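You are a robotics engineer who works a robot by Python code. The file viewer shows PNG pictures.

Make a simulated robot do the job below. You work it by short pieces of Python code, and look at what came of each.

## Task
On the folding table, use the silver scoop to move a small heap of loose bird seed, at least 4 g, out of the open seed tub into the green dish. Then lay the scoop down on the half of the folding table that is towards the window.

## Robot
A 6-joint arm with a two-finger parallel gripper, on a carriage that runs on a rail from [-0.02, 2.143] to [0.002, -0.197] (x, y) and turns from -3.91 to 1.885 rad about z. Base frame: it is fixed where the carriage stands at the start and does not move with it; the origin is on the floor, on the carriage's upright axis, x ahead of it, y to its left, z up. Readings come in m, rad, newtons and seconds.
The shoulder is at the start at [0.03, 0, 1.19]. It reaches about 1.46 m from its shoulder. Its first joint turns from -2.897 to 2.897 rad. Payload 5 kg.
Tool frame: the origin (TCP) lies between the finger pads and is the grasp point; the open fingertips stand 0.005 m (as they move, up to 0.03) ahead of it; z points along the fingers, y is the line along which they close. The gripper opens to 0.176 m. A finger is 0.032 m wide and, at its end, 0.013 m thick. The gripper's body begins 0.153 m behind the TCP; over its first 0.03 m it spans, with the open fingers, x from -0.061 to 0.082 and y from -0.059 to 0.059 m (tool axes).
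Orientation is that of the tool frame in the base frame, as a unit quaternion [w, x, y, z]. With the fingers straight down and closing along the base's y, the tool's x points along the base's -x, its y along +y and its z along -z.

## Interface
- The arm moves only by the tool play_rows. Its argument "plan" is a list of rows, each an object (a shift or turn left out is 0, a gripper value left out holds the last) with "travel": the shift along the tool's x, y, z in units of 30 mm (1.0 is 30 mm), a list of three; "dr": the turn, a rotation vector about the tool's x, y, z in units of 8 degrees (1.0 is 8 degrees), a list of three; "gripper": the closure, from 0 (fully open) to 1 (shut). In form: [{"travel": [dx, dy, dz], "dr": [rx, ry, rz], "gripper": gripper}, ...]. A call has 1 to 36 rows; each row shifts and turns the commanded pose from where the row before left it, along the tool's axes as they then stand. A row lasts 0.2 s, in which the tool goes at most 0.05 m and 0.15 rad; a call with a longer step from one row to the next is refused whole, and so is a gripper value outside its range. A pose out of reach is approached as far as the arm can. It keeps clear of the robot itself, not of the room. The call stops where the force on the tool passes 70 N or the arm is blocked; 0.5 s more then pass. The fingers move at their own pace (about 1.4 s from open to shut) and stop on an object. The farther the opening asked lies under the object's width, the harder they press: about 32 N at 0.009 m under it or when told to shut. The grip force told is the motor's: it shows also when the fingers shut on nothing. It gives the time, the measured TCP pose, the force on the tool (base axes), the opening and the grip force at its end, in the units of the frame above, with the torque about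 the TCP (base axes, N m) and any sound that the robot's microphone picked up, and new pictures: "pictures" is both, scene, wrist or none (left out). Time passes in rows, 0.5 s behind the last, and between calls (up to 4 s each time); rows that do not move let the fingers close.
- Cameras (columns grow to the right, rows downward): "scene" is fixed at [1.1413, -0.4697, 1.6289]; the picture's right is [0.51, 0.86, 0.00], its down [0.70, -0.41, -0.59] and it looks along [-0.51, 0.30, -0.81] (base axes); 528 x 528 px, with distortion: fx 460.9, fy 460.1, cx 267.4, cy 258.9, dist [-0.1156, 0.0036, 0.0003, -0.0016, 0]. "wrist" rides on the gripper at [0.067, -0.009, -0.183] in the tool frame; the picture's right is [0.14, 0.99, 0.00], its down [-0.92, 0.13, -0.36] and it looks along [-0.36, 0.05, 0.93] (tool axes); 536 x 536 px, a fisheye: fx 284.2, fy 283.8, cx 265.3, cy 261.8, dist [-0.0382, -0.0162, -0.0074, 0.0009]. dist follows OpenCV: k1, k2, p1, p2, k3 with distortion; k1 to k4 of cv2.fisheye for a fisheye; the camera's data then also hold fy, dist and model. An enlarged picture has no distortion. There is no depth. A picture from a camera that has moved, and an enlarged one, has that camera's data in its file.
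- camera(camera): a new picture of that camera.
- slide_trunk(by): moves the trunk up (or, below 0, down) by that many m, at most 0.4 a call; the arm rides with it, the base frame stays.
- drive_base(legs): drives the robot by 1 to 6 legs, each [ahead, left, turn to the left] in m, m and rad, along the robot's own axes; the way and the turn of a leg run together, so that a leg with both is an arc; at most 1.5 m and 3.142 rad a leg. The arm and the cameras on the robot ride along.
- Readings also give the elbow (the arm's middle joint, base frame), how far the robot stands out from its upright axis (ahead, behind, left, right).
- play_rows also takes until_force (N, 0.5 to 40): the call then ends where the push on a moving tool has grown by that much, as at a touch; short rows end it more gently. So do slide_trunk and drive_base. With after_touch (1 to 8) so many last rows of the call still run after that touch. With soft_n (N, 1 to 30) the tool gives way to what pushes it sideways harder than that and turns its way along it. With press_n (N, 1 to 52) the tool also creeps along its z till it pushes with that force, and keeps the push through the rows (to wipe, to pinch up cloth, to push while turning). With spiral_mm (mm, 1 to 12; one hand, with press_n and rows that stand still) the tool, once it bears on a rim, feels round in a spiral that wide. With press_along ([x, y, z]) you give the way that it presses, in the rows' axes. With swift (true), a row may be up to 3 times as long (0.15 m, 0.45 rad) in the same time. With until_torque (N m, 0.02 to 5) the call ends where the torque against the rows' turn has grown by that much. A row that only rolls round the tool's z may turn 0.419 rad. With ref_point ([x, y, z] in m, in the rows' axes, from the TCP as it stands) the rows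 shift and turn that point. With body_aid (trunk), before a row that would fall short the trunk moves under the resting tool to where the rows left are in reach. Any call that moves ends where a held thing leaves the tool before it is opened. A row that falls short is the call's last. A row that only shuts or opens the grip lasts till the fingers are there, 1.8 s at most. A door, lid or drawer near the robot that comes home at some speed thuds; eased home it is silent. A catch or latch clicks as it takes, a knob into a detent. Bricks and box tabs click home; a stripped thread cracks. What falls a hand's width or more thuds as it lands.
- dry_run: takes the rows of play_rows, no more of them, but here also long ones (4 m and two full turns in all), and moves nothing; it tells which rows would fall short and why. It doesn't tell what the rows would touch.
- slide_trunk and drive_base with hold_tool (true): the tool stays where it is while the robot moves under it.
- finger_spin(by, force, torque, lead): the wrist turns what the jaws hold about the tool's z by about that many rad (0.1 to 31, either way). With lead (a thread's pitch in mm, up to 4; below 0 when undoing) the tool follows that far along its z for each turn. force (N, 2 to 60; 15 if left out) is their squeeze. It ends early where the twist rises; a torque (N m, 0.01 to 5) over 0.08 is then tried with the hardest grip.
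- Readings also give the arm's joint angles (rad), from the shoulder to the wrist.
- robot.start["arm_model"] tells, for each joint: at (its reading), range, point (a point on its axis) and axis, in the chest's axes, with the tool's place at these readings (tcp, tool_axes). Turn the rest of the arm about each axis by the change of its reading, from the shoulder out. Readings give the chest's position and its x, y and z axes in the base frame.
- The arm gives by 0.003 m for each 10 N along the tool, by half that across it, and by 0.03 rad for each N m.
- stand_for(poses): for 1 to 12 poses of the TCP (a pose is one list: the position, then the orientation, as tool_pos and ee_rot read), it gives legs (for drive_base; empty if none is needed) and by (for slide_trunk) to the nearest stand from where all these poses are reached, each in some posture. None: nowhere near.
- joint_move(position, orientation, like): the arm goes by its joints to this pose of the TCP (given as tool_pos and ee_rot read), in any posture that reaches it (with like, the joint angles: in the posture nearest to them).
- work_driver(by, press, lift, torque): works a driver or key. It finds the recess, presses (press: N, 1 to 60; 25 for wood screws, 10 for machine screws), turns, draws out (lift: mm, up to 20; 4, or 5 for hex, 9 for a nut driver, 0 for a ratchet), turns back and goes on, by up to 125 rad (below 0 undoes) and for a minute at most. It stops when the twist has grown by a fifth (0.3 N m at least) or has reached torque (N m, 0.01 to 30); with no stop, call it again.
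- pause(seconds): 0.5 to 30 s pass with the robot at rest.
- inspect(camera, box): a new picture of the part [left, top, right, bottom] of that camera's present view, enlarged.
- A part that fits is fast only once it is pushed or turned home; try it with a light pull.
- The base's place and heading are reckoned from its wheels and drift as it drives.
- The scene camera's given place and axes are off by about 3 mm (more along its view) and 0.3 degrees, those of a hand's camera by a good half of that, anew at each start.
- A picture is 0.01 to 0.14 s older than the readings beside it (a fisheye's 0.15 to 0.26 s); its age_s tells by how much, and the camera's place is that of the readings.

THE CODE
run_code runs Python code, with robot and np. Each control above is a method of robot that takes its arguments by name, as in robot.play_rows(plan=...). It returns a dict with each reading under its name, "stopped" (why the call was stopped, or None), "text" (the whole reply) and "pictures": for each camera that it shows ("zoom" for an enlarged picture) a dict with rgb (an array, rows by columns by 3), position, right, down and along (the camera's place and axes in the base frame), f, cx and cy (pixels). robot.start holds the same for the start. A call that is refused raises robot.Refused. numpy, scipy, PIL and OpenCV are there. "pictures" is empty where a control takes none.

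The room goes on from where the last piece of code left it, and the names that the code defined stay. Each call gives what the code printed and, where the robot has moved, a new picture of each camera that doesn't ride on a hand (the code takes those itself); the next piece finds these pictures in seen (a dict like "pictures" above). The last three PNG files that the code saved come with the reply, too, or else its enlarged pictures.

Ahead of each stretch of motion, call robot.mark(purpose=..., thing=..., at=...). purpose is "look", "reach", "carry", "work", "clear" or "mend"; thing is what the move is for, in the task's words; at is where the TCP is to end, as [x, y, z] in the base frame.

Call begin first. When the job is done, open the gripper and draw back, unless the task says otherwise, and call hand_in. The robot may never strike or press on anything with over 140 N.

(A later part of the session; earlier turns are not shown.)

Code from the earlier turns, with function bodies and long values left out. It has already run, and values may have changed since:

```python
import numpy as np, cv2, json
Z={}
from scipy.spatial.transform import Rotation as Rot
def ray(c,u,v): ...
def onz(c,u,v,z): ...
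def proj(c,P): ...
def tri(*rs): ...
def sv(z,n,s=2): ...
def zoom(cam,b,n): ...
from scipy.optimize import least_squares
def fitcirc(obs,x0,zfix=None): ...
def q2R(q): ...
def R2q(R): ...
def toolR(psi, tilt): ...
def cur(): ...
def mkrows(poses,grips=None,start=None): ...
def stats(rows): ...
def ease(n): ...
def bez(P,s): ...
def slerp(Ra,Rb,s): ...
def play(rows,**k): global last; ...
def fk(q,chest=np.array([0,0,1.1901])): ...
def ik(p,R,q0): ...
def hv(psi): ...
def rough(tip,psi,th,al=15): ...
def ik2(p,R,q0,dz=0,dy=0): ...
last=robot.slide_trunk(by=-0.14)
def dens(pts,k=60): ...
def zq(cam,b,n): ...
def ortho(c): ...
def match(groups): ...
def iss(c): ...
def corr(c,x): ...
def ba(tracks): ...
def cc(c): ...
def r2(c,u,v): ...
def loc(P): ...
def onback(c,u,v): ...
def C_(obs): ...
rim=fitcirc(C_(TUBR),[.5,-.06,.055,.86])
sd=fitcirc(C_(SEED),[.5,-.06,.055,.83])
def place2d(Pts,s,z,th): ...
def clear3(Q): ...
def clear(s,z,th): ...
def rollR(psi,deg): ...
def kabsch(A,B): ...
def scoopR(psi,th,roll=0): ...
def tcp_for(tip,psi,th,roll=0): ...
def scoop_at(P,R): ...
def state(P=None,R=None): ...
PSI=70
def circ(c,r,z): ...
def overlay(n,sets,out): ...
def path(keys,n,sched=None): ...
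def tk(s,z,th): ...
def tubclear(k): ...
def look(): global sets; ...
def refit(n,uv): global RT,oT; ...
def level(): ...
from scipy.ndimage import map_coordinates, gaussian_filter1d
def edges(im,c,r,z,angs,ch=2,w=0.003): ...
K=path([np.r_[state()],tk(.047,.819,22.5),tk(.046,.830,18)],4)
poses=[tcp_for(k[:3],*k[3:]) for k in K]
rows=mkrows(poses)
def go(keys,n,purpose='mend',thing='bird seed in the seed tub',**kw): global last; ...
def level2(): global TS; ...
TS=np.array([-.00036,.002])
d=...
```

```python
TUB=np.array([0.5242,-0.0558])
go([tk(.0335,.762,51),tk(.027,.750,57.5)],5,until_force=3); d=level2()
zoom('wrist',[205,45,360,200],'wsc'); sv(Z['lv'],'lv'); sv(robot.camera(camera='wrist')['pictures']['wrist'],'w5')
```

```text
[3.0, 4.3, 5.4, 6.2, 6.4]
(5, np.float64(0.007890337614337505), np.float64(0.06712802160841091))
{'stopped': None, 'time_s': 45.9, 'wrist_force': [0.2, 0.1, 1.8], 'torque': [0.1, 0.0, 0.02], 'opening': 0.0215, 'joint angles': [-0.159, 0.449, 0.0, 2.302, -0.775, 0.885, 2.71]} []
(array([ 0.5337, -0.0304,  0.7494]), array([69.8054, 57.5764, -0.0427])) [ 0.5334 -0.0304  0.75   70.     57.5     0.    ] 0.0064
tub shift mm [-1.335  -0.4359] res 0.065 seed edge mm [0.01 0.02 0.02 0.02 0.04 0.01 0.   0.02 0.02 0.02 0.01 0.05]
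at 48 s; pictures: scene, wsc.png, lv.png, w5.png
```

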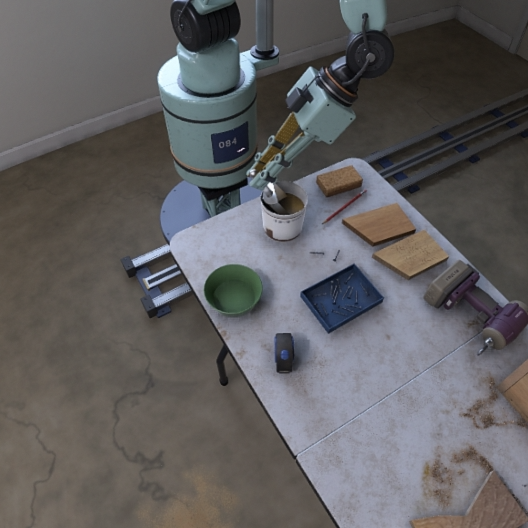

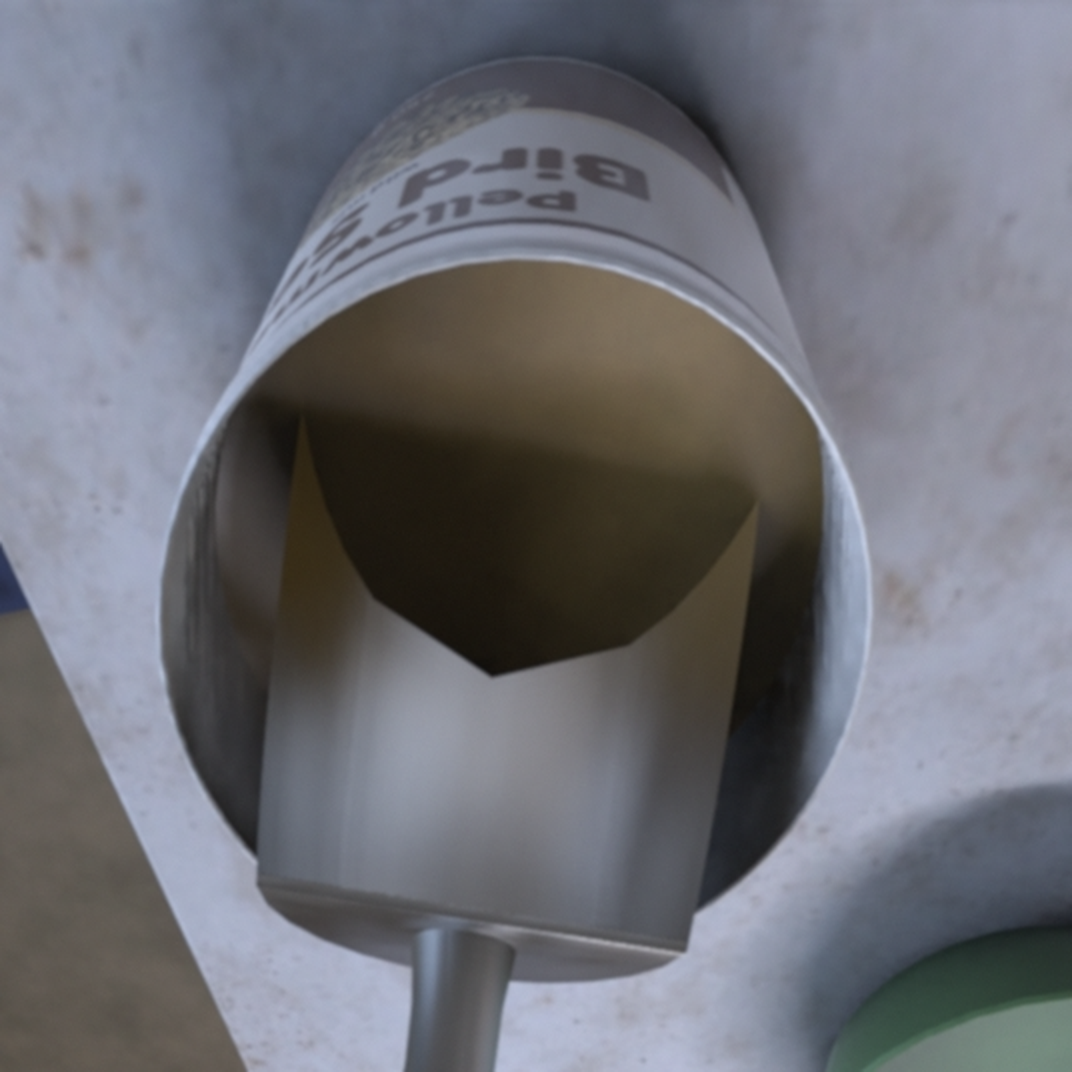

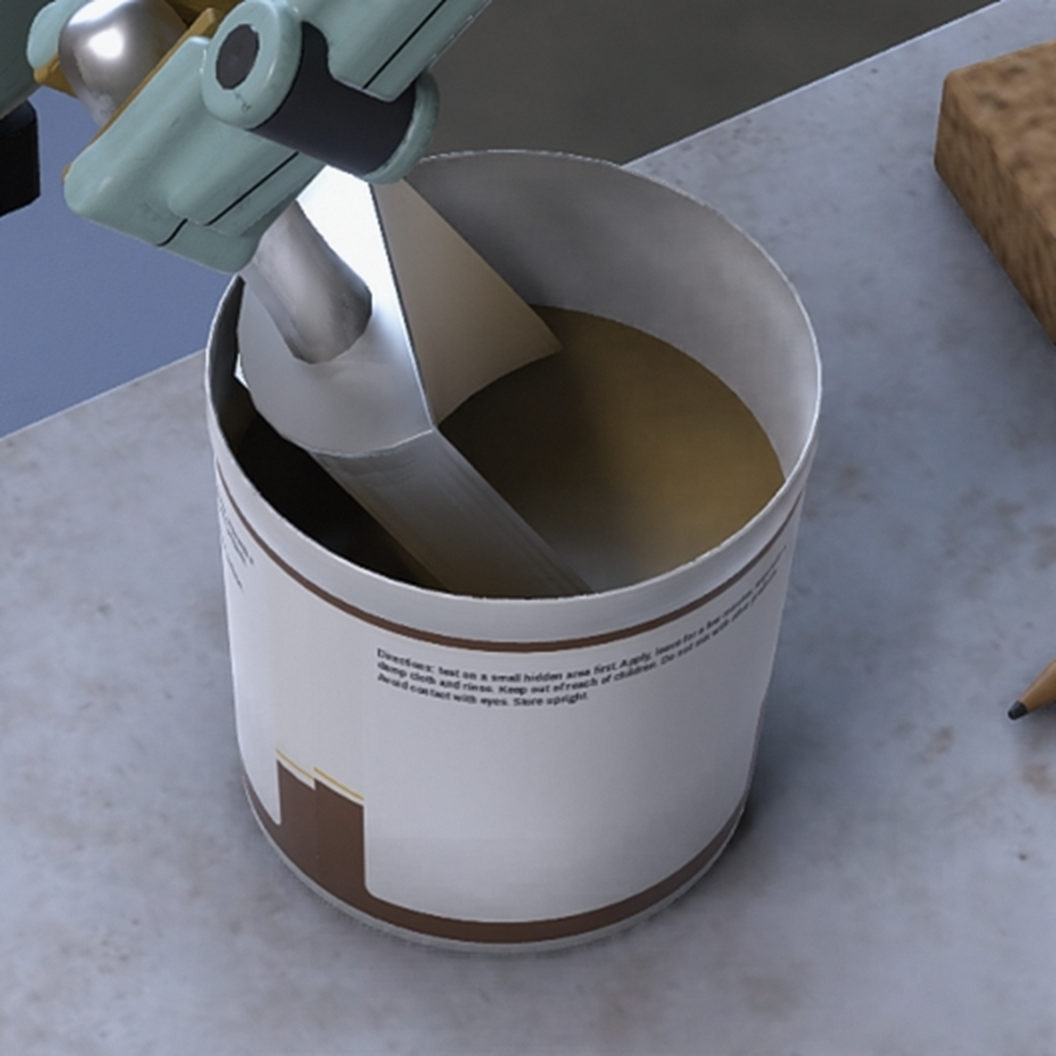

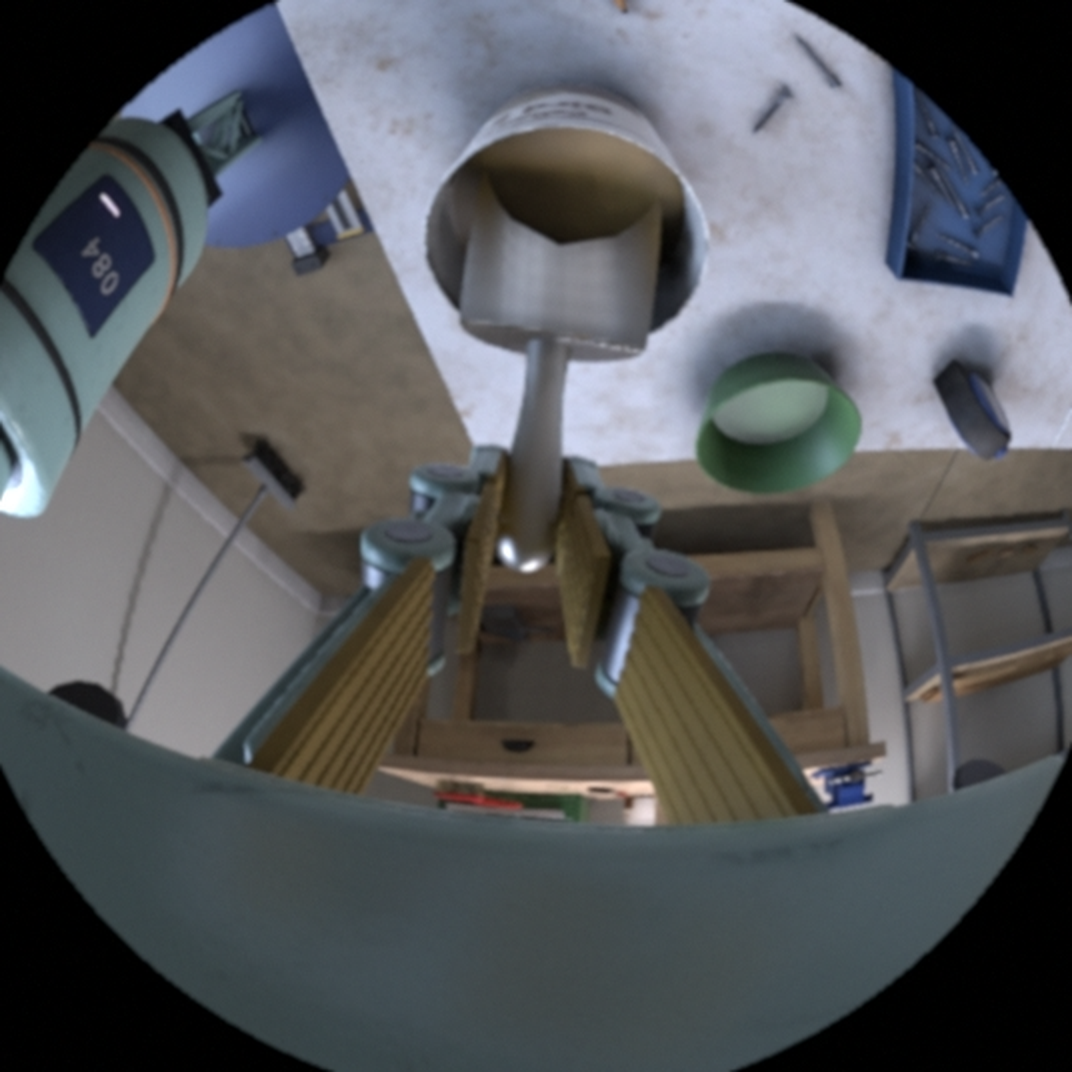

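```python
TUB=np.array([0.5237,-0.0576])
def tkt(s,z,th,phi):
    a=np.radians(phi); ds,dz=s+.048,z-.7426
    return tk(-.048+ds*np.cos(a)-dz*np.sin(a),.7426+ds*np.sin(a)+dz*np.cos(a),th-phi)
go([tk(.034,.757,52.5),tkt(.036,.759,51,4),tkt(.036,.759,51,9)],9)
zoom('scene',[235,160,335,260],'lv2'); zoom('wrist',[195,35,370,210],'wsc')
```

```text
[5.6, 5.0, 4.5, 3.9, 0.9, -2.9, -6.7, -9.6, -10.7]
(9, np.float64(0.007754491686332772), np.float64(0.04655142769898379))
{'stopped': None, 'time_s': 50.2, 'wrist_force': [0.7, 0.1, 0.2], 'torque': [0.01, -0.02, 0.0], 'opening': 0.0215, 'joint angles': [0.054, 0.344, 0.0, 2.379, -0.688, 0.62, 2.454]} []
(array([ 0.5356, -0.0297,  0.7705]), array([69.6602, 42.4315, -0.3974])) [ 0.5348 -0.0272  0.7719 70.     42.      0.    ] -0.0138
at 51 s; pictures: scene, lv2.png, wsc.png
```

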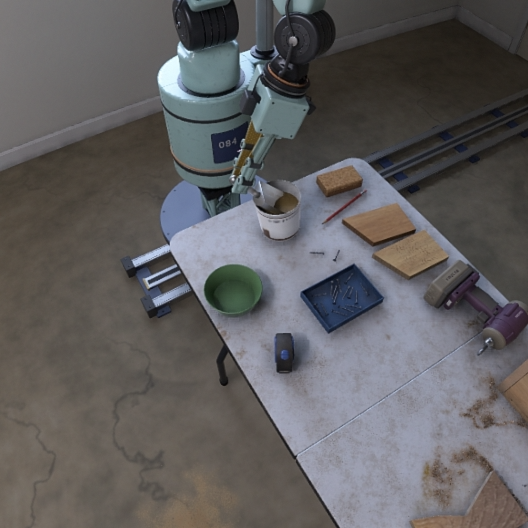

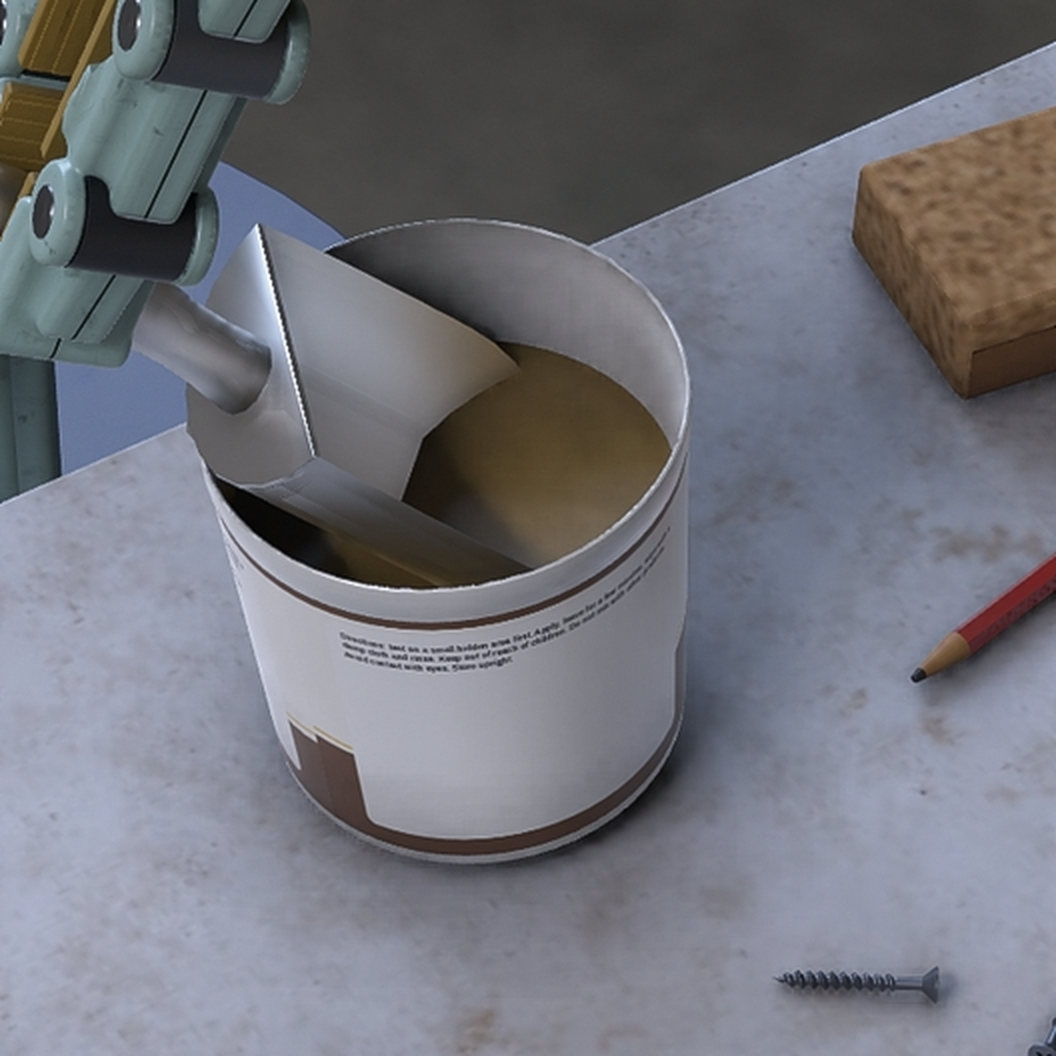

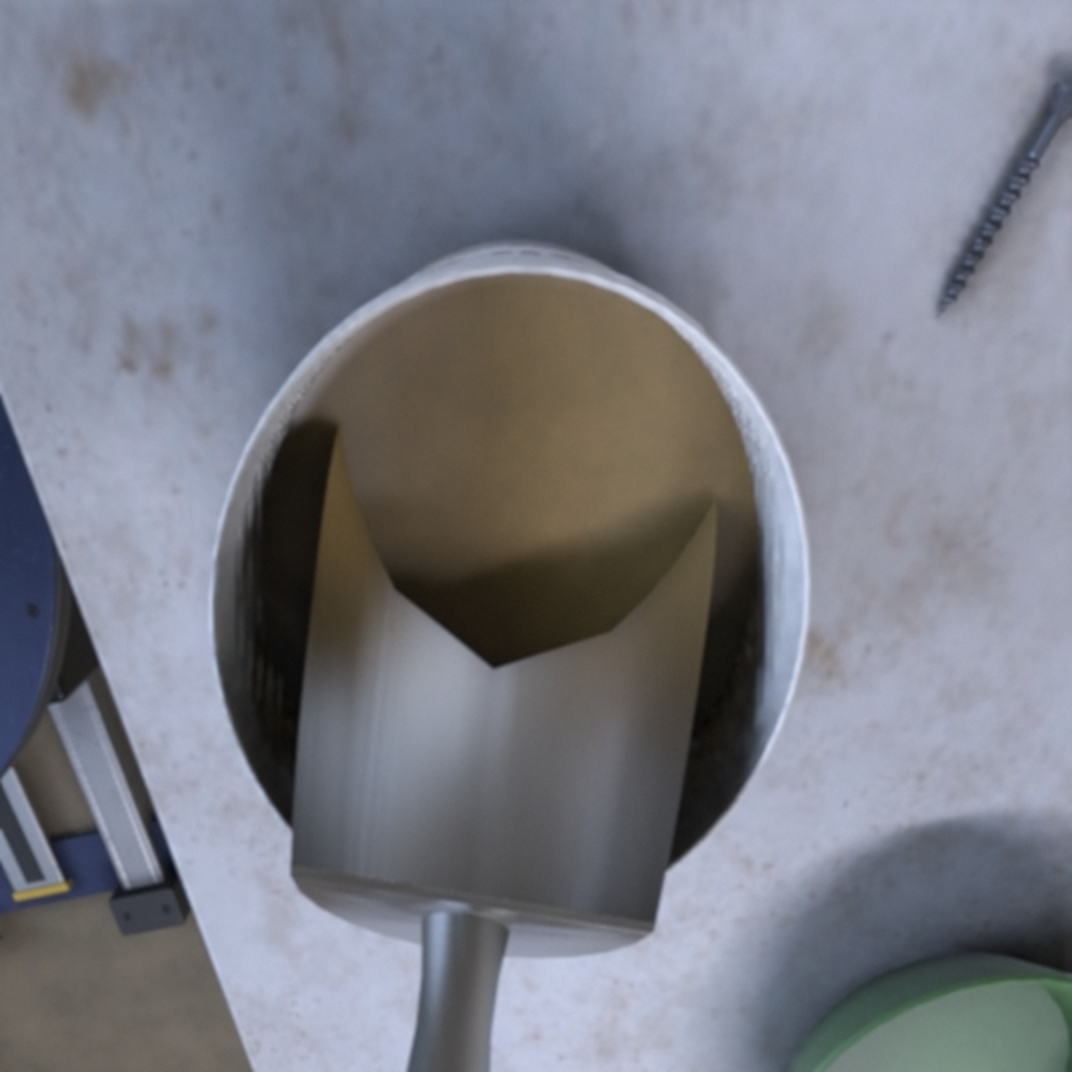

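```python
B0=np.r_[rim[0][:2],.7426]
def tubT(x):
    Q=Rot.from_rotvec([x[2],x[3],0]).as_matrix(); a=np.hypot(x[2],x[3])
    return lambda Pn:(Pn-B0)@Q.T+B0+[x[0],x[1],.048*np.sin(a)]
base=fitcirc(C_([(Z['tub'],[(255,815),(300,885),(400,940),(520,957),(640,930),(720,870),(752,810)])]),[.526,-.058,.049],zfix=.747)[0]; print(base)
RINGS=[(rim[0][:2],rim[0][2],rim[0][3],np.arange(-90,150,6)),(base[:2],base[2],.7555,np.arange(-50,30,4)),(sd[0][:2],sd[0][2],sd[0][3],np.arange(80,125,4))]
def prof(c,ring,T,w=.004,dz=0):
    cen,r,z,an=ring; rr=np.linspace(-w,w,33); a=np.radians(an)[:,None]
    Pn=np.stack([cen[0]+(r+rr)*np.cos(a),cen[1]+(r+rr)*np.sin(a),np.full((len(an),33),z+dz)],-1).reshape(-1,3)
    D=T(Pn)-c['position'];zz=D@c['along'];u=c['f']*(D@c['right'])/zz+c['cx'];v=c['f']*(D@c['down'])/zz+c['cy']
    p_=map_coordinates(c['g'],[v,u],order=1).reshape(len(an),33); p_=p_-p_.mean(1,keepdims=True); return p_/(p_.std(1,keepdims=True)+3)
def prep(c,s): c=cc(c); c['g']=cv2.GaussianBlur(c['rgb'][...,2].astype('f4'),(0,0),s*c['f']/3000).astype(float); return c
def fittub(c,x0):
    x=np.array(x0,float)
    for s,w in((5,.01),(2.5,.006),(1,.003)):
        A=prep(Z['tub'],s);B=prep(c,s); ref_=[prof(A,g,lambda P:P,w) for g in RINGS]
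        f=lambda x:np.concatenate([(prof(B,g,tubT(x),w)-r_).ravel() for g,r_ in zip(RINGS[:2],ref_)])
        so=least_squares(f,x,x_scale=[.001,.001,.01,.01],diff_step=None,loss='soft_l1',f_scale=.3); x=so.x
    dzs=np.arange(-.012,.004,.0001); e=[np.abs(prof(B,RINGS[2],tubT(x),w,dz)-ref_[2]).mean() for dz in dzs]
    print('tub shift mm',x[:2]*1e3,'lean deg',np.degrees(x[2:]),'res',np.abs(so.fun).mean().round(2),'level change mm',round(dzs[np.argmin(e)]*1e3,1),round(min(e),2)); return x
fittub(Z['lv'],[-.001,0,0,0]); XT=fittub(Z['lv2'],[-.003,-.008,.08,-.03])
T=tubT(XT); overlay('lv2',[(T(circ(g[0],g[1],g[2])),(0,255,0)) for g in RINGS],'o1')
```

```text
[ 0.5273 -0.0592  0.0493]
tub shift mm [-1.3143 -0.1455] lean deg [0.1383 0.0365] res 0.18 level change mm -0.4 0.03
tub shift mm [-2.838  -5.1753] lean deg [ 5.9576 -2.0809] res 0.21 level change mm -0.7 0.06
at 51 s; pictures: o1.png
```

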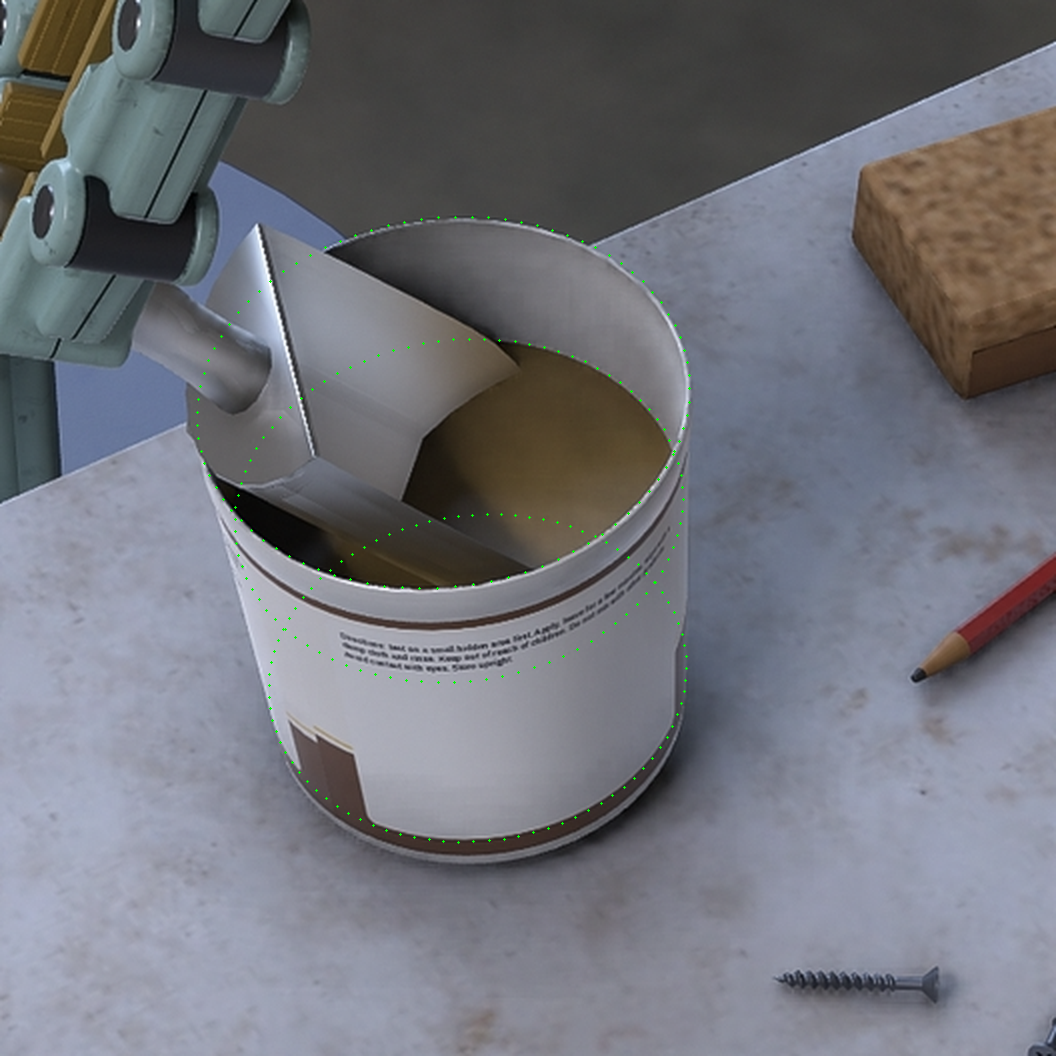

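```python
def rel():
    t,e=state(); phi=np.degrees(np.hypot(XT[2],XT[3])); a=np.radians(phi)
    ds=(t[:2]-TUB)@hv(PSI)[:2]+.048; dz=t[2]-.7426
    return -.048+ds*np.cos(a)+dz*np.sin(a),.7426-ds*np.sin(a)+dz*np.cos(a),e[1]+phi,phi
def settub():
    global TUB
    a=np.hypot(XT[2],XT[3]); TUB=np.array([0.5250,-0.0573])+XT[:2]+hv(PSI)[:2]*.048*(1-np.cos(a))
settub(); s_,z_,th_,ph_=rel(); print(s_,z_,th_,ph_)
go([tkt(s_+.001,z_-.001,th_+.5,ph_+6),tkt(s_+.001,z_-.002,th_+1,ph_+12)],8)
zoom('scene',[230,160,330,260],'lv2'); zoom('wrist',[195,35,370,210],'wsc')
XT=fittub(Z['lv2'],[-.003,-.008,.29,-.105]); settub(); print(rel())
T=tubT(XT); overlay('lv2',[(T(circ(g[0],g[1],g[2])),(0,255,0)) for g in RINGS],'o1')
```

```text
0.03763474997993424 0.7612001373119244 48.742064224627484 6.310588115493655
[-9.8, -11.8, -16.3, -21.4, -26.6, -31.6, -34.1, -35.0]
(8, np.float64(0.00658355525452902), np.float64(0.035256425864711345))
{'stopped': None, 'time_s': 52.7, 'wrist_force': [-0.6, -0.5, -1.1], 'torque': [0.01, -0.03, 0.02], 'opening': 0.0215, 'joint angles': [0.248, 0.319, 0.0, 2.407, -0.452, 0.45, 2.065]} []
(array([ 0.5312, -0.0341,  0.7841]), array([70.1578, 31.2819,  0.2501])) [ 0.5322 -0.0349  0.7856 70.     31.4315  0.    ] -0.0348
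tub shift mm [-4.9789 -4.7385] lean deg [16.7733 -4.9594] res 0.32 level change mm -1.0 0.27
(np.float64(0.036846791771866734), np.float64(0.7593759884565487), np.float64(48.77297763528212), np.float64(17.491092342357142))
at 53 s; pictures: scene, lv2.png, wsc.png, o1.png
```

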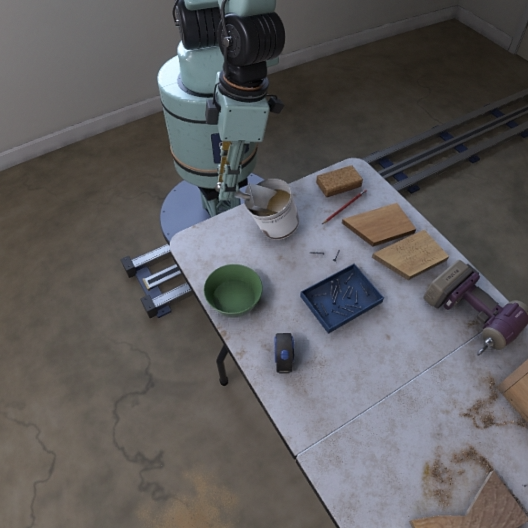

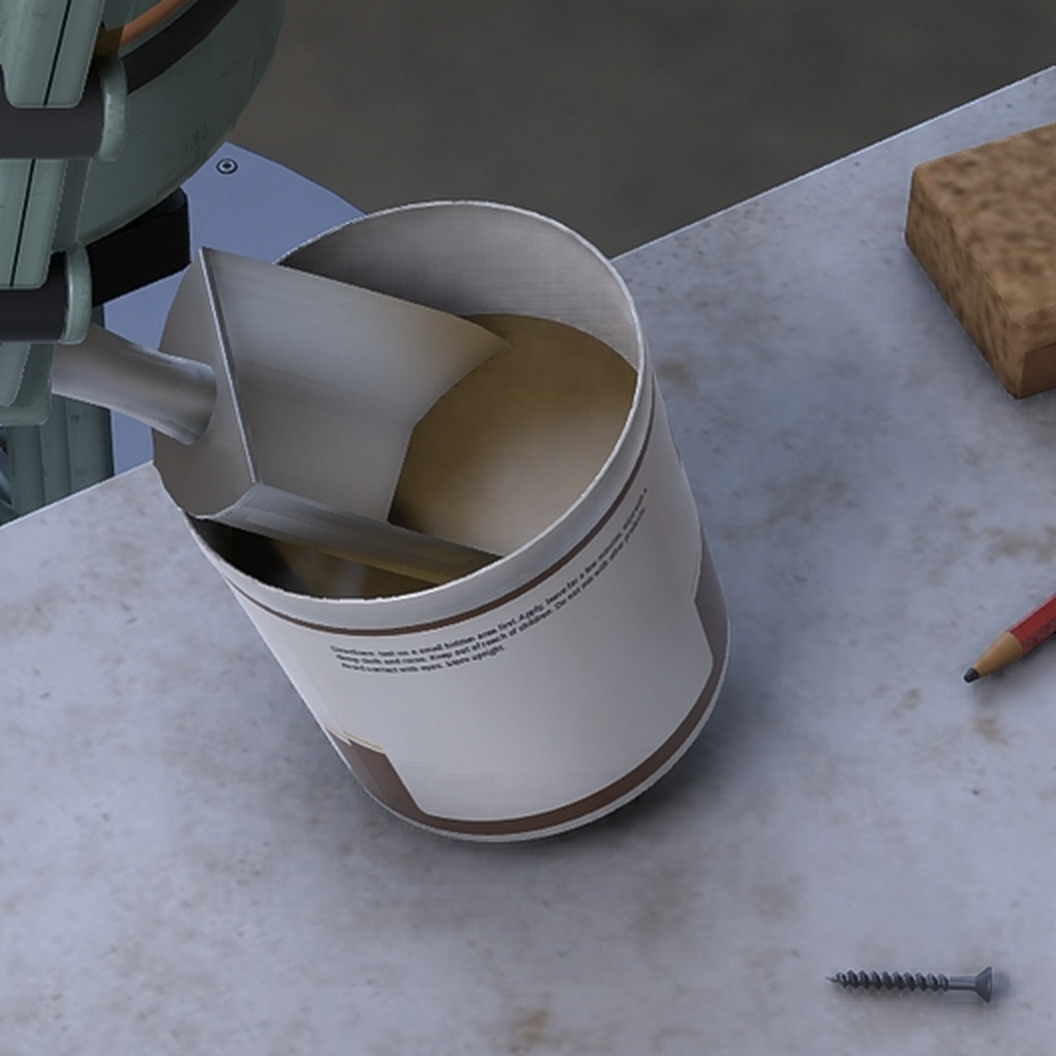

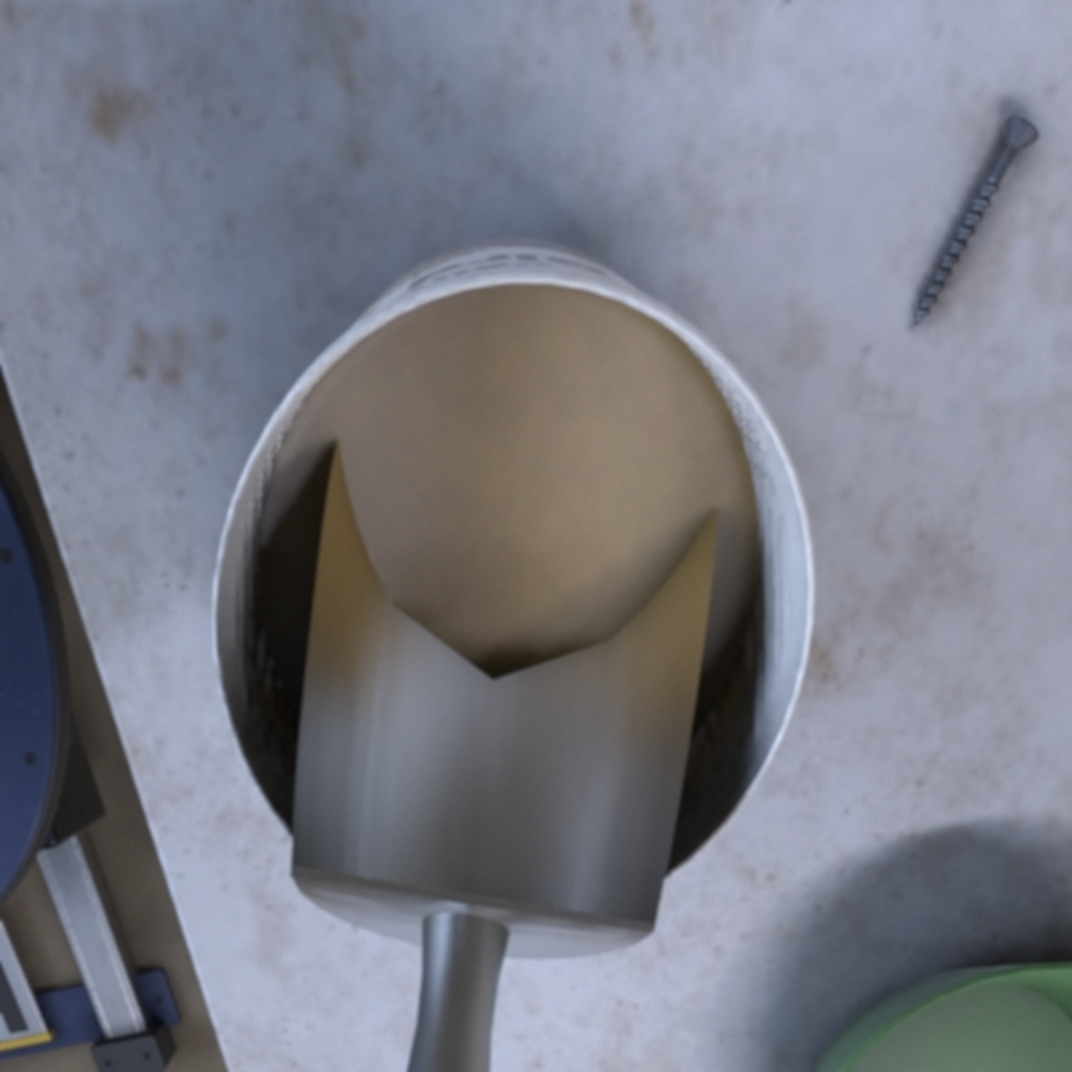

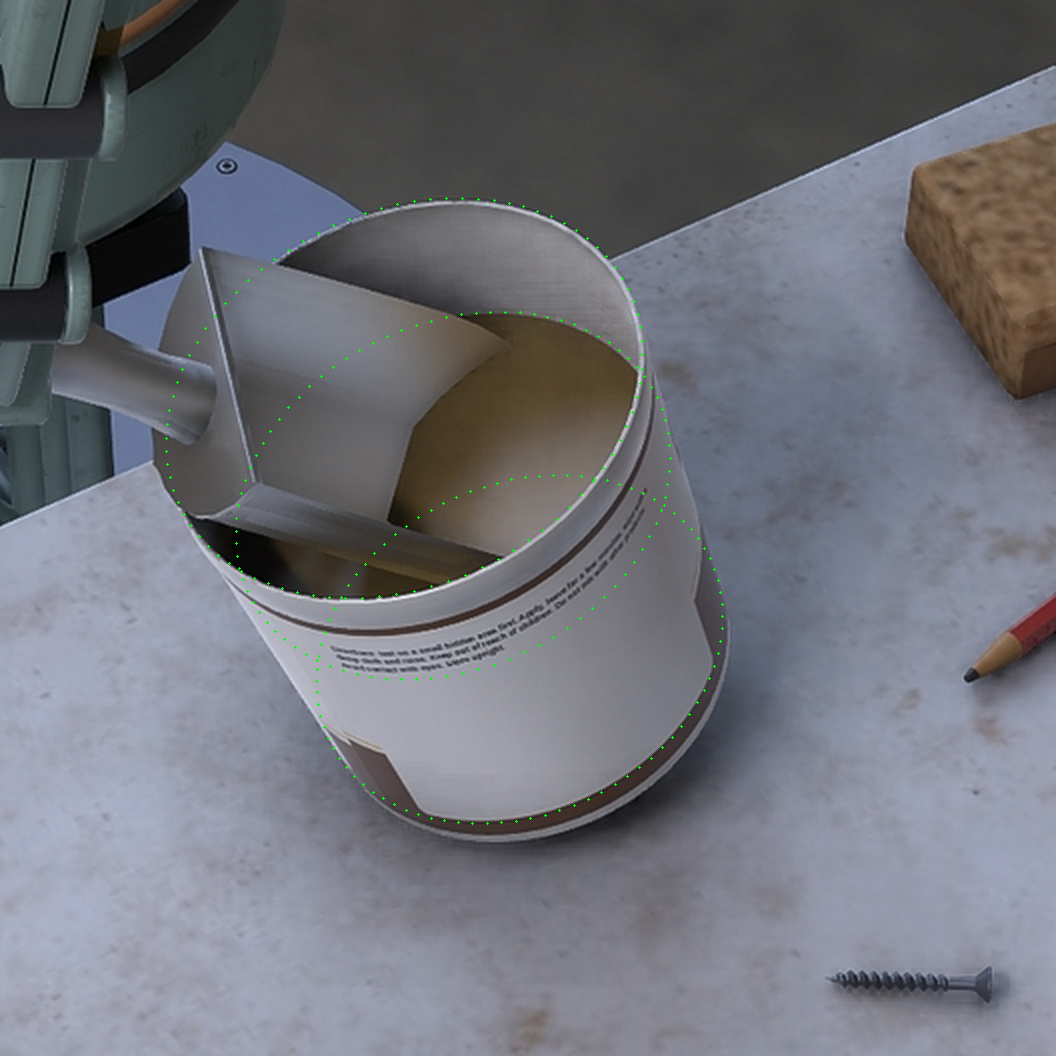

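```python
go([tkt(.037,.759,49,22),tkt(.040,.773,43.3,22.5),tkt(.042,.786,37.7,19),tkt(.044,.800,31.3,12.5),tkt(.045,.812,25.3,6.5),tkt(.045,.826,18.8,0),tk(.043,.846,12),tk(.042,.874,0)],22)
zoom('wrist',[195,35,370,210],'wsc'); zoom('scene',[235,160,335,260],'lv2')
XT=fittub(Z['lv2'],[-.004,-.004,0,0]); TS=XT[:2].copy(); level2()
```

```text
[-37.0, -38.6, -41.0, -43.7, -46.6, -49.5, -51.7, -52.4, -38.2, -14.7, 1.6, 5.3, 7.4, 9.3, 11.1, 13.0, 14.4, 15.5, 16.3, 16.8, 17.1, 17.2]
(22, np.float64(0.010220616545915223), np.float64(0.04994475057554853))
{'stopped': None, 'time_s': 58.1, 'wrist_force': [0.0, 0.1, -0.8], 'torque': [-0.12, 0.06, -0.01], 'opening': 0.0215, 'joint angles': [0.679, 0.377, 0.0, 2.384, 0.672, 0.576, 0.627]} []
(array([ 0.535 , -0.0201,  0.875 ]), array([70.1136, -0.0247, -0.0327])) [ 0.5351 -0.0205  0.874  70.      0.      0.    ] 0.0182
tub shift mm [-8.091  -2.7384] lean deg [0.0394 0.0066] res 0.34 level change mm -0.3 0.28
tub shift mm [-8.0684 -2.9587] res 0.063 seed edge mm [-0.    0.02 -0.    0.02 -0.01  0.03  0.01  2.35 -2.23 -1.87 -2.42 -2.39]
at 58 s; pictures: scene, wsc.png, lv2.png
```

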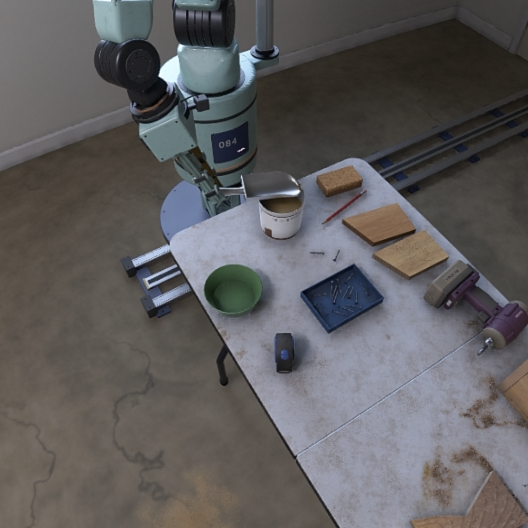

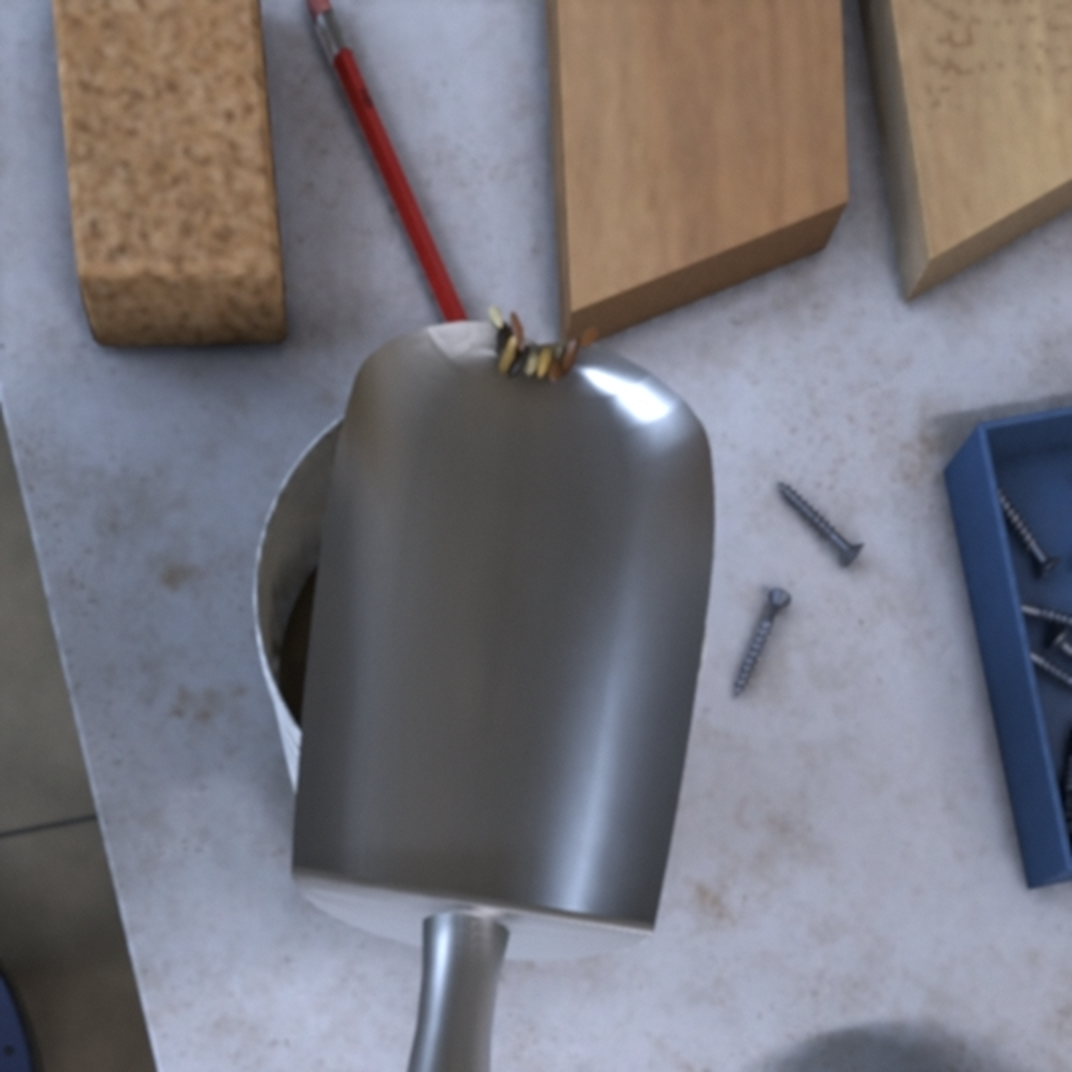

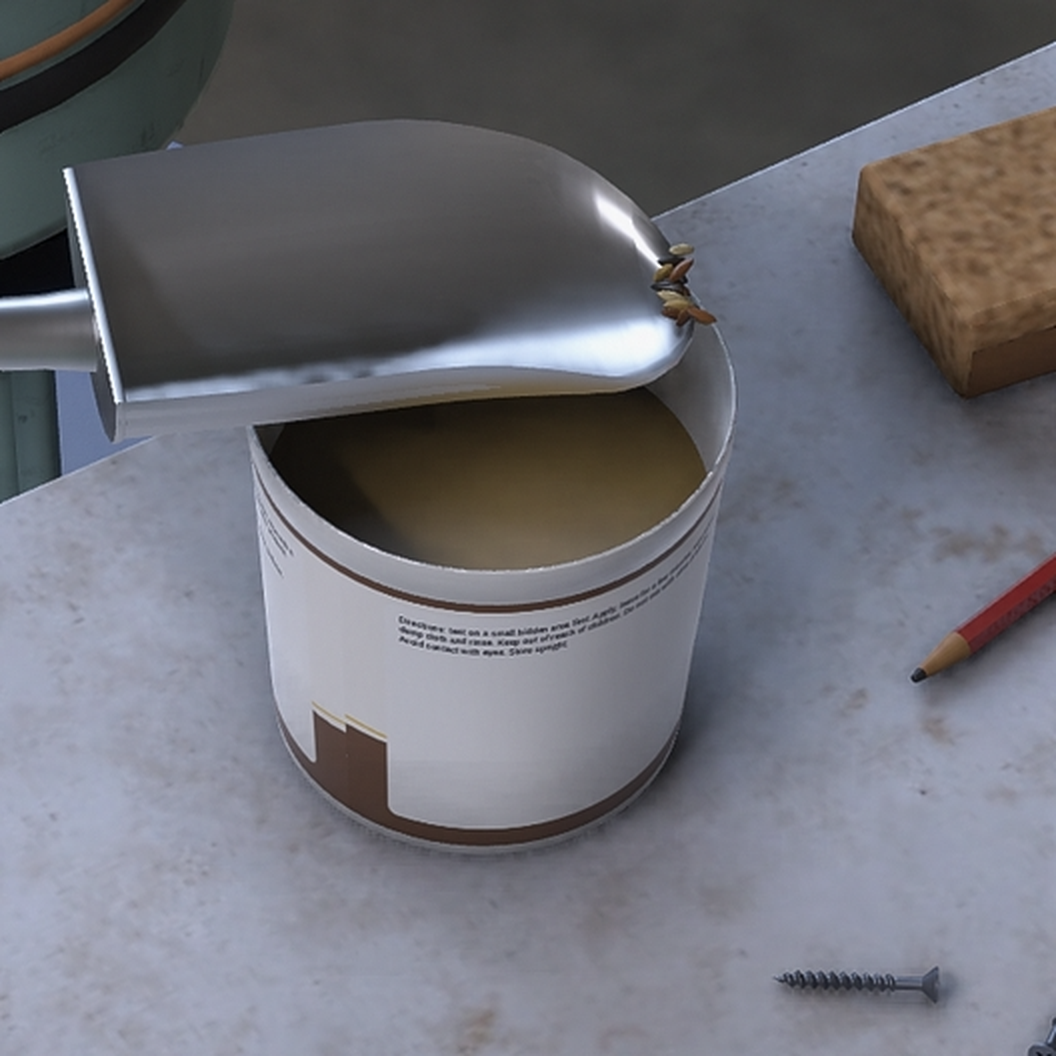

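```python
zoom('wrist',[262,45,306,89],'g1'); zoom('scene',[284,172,314,202],'g2'); zoom('scene',[190,180,360,330],'g3')
print(last['text'])
```

```text
time_s: 58.1
tool_pos: [0.4671, -0.2072, 0.9061]
ee_rot: [-0.089, 0.803, 0.569, 0.154]
wrist_force: [0.0, 0.1, -0.8]
torque: [-0.12, 0.06, -0.01]
opening: 0.0215
finger_force: 31.2
joint angles: [0.679, 0.377, 0.0, 2.384, 0.672, 0.576, 0.627]
elbow: [0.2501, -0.1755, 1.6366]
joints allow a turn about the tool's z of: [2.269, -3.665]
trunk travel left (down, up): [-0.017, 0.333]
robot x, y, heading: [-0.0025, 0.003, 0.005]
stands out: [0.511, 0.247, 2.374, 0.428]
chest position: [-0.0001, -0.0005, 1.0503]
chest axes: [[1.0, 0.0, 0.0], [0.0, 1.0, 0.0001], [0.0, -0.0001, 1.0]]
at 58 s; pictures: g1.png, g2.png, g3.png
```

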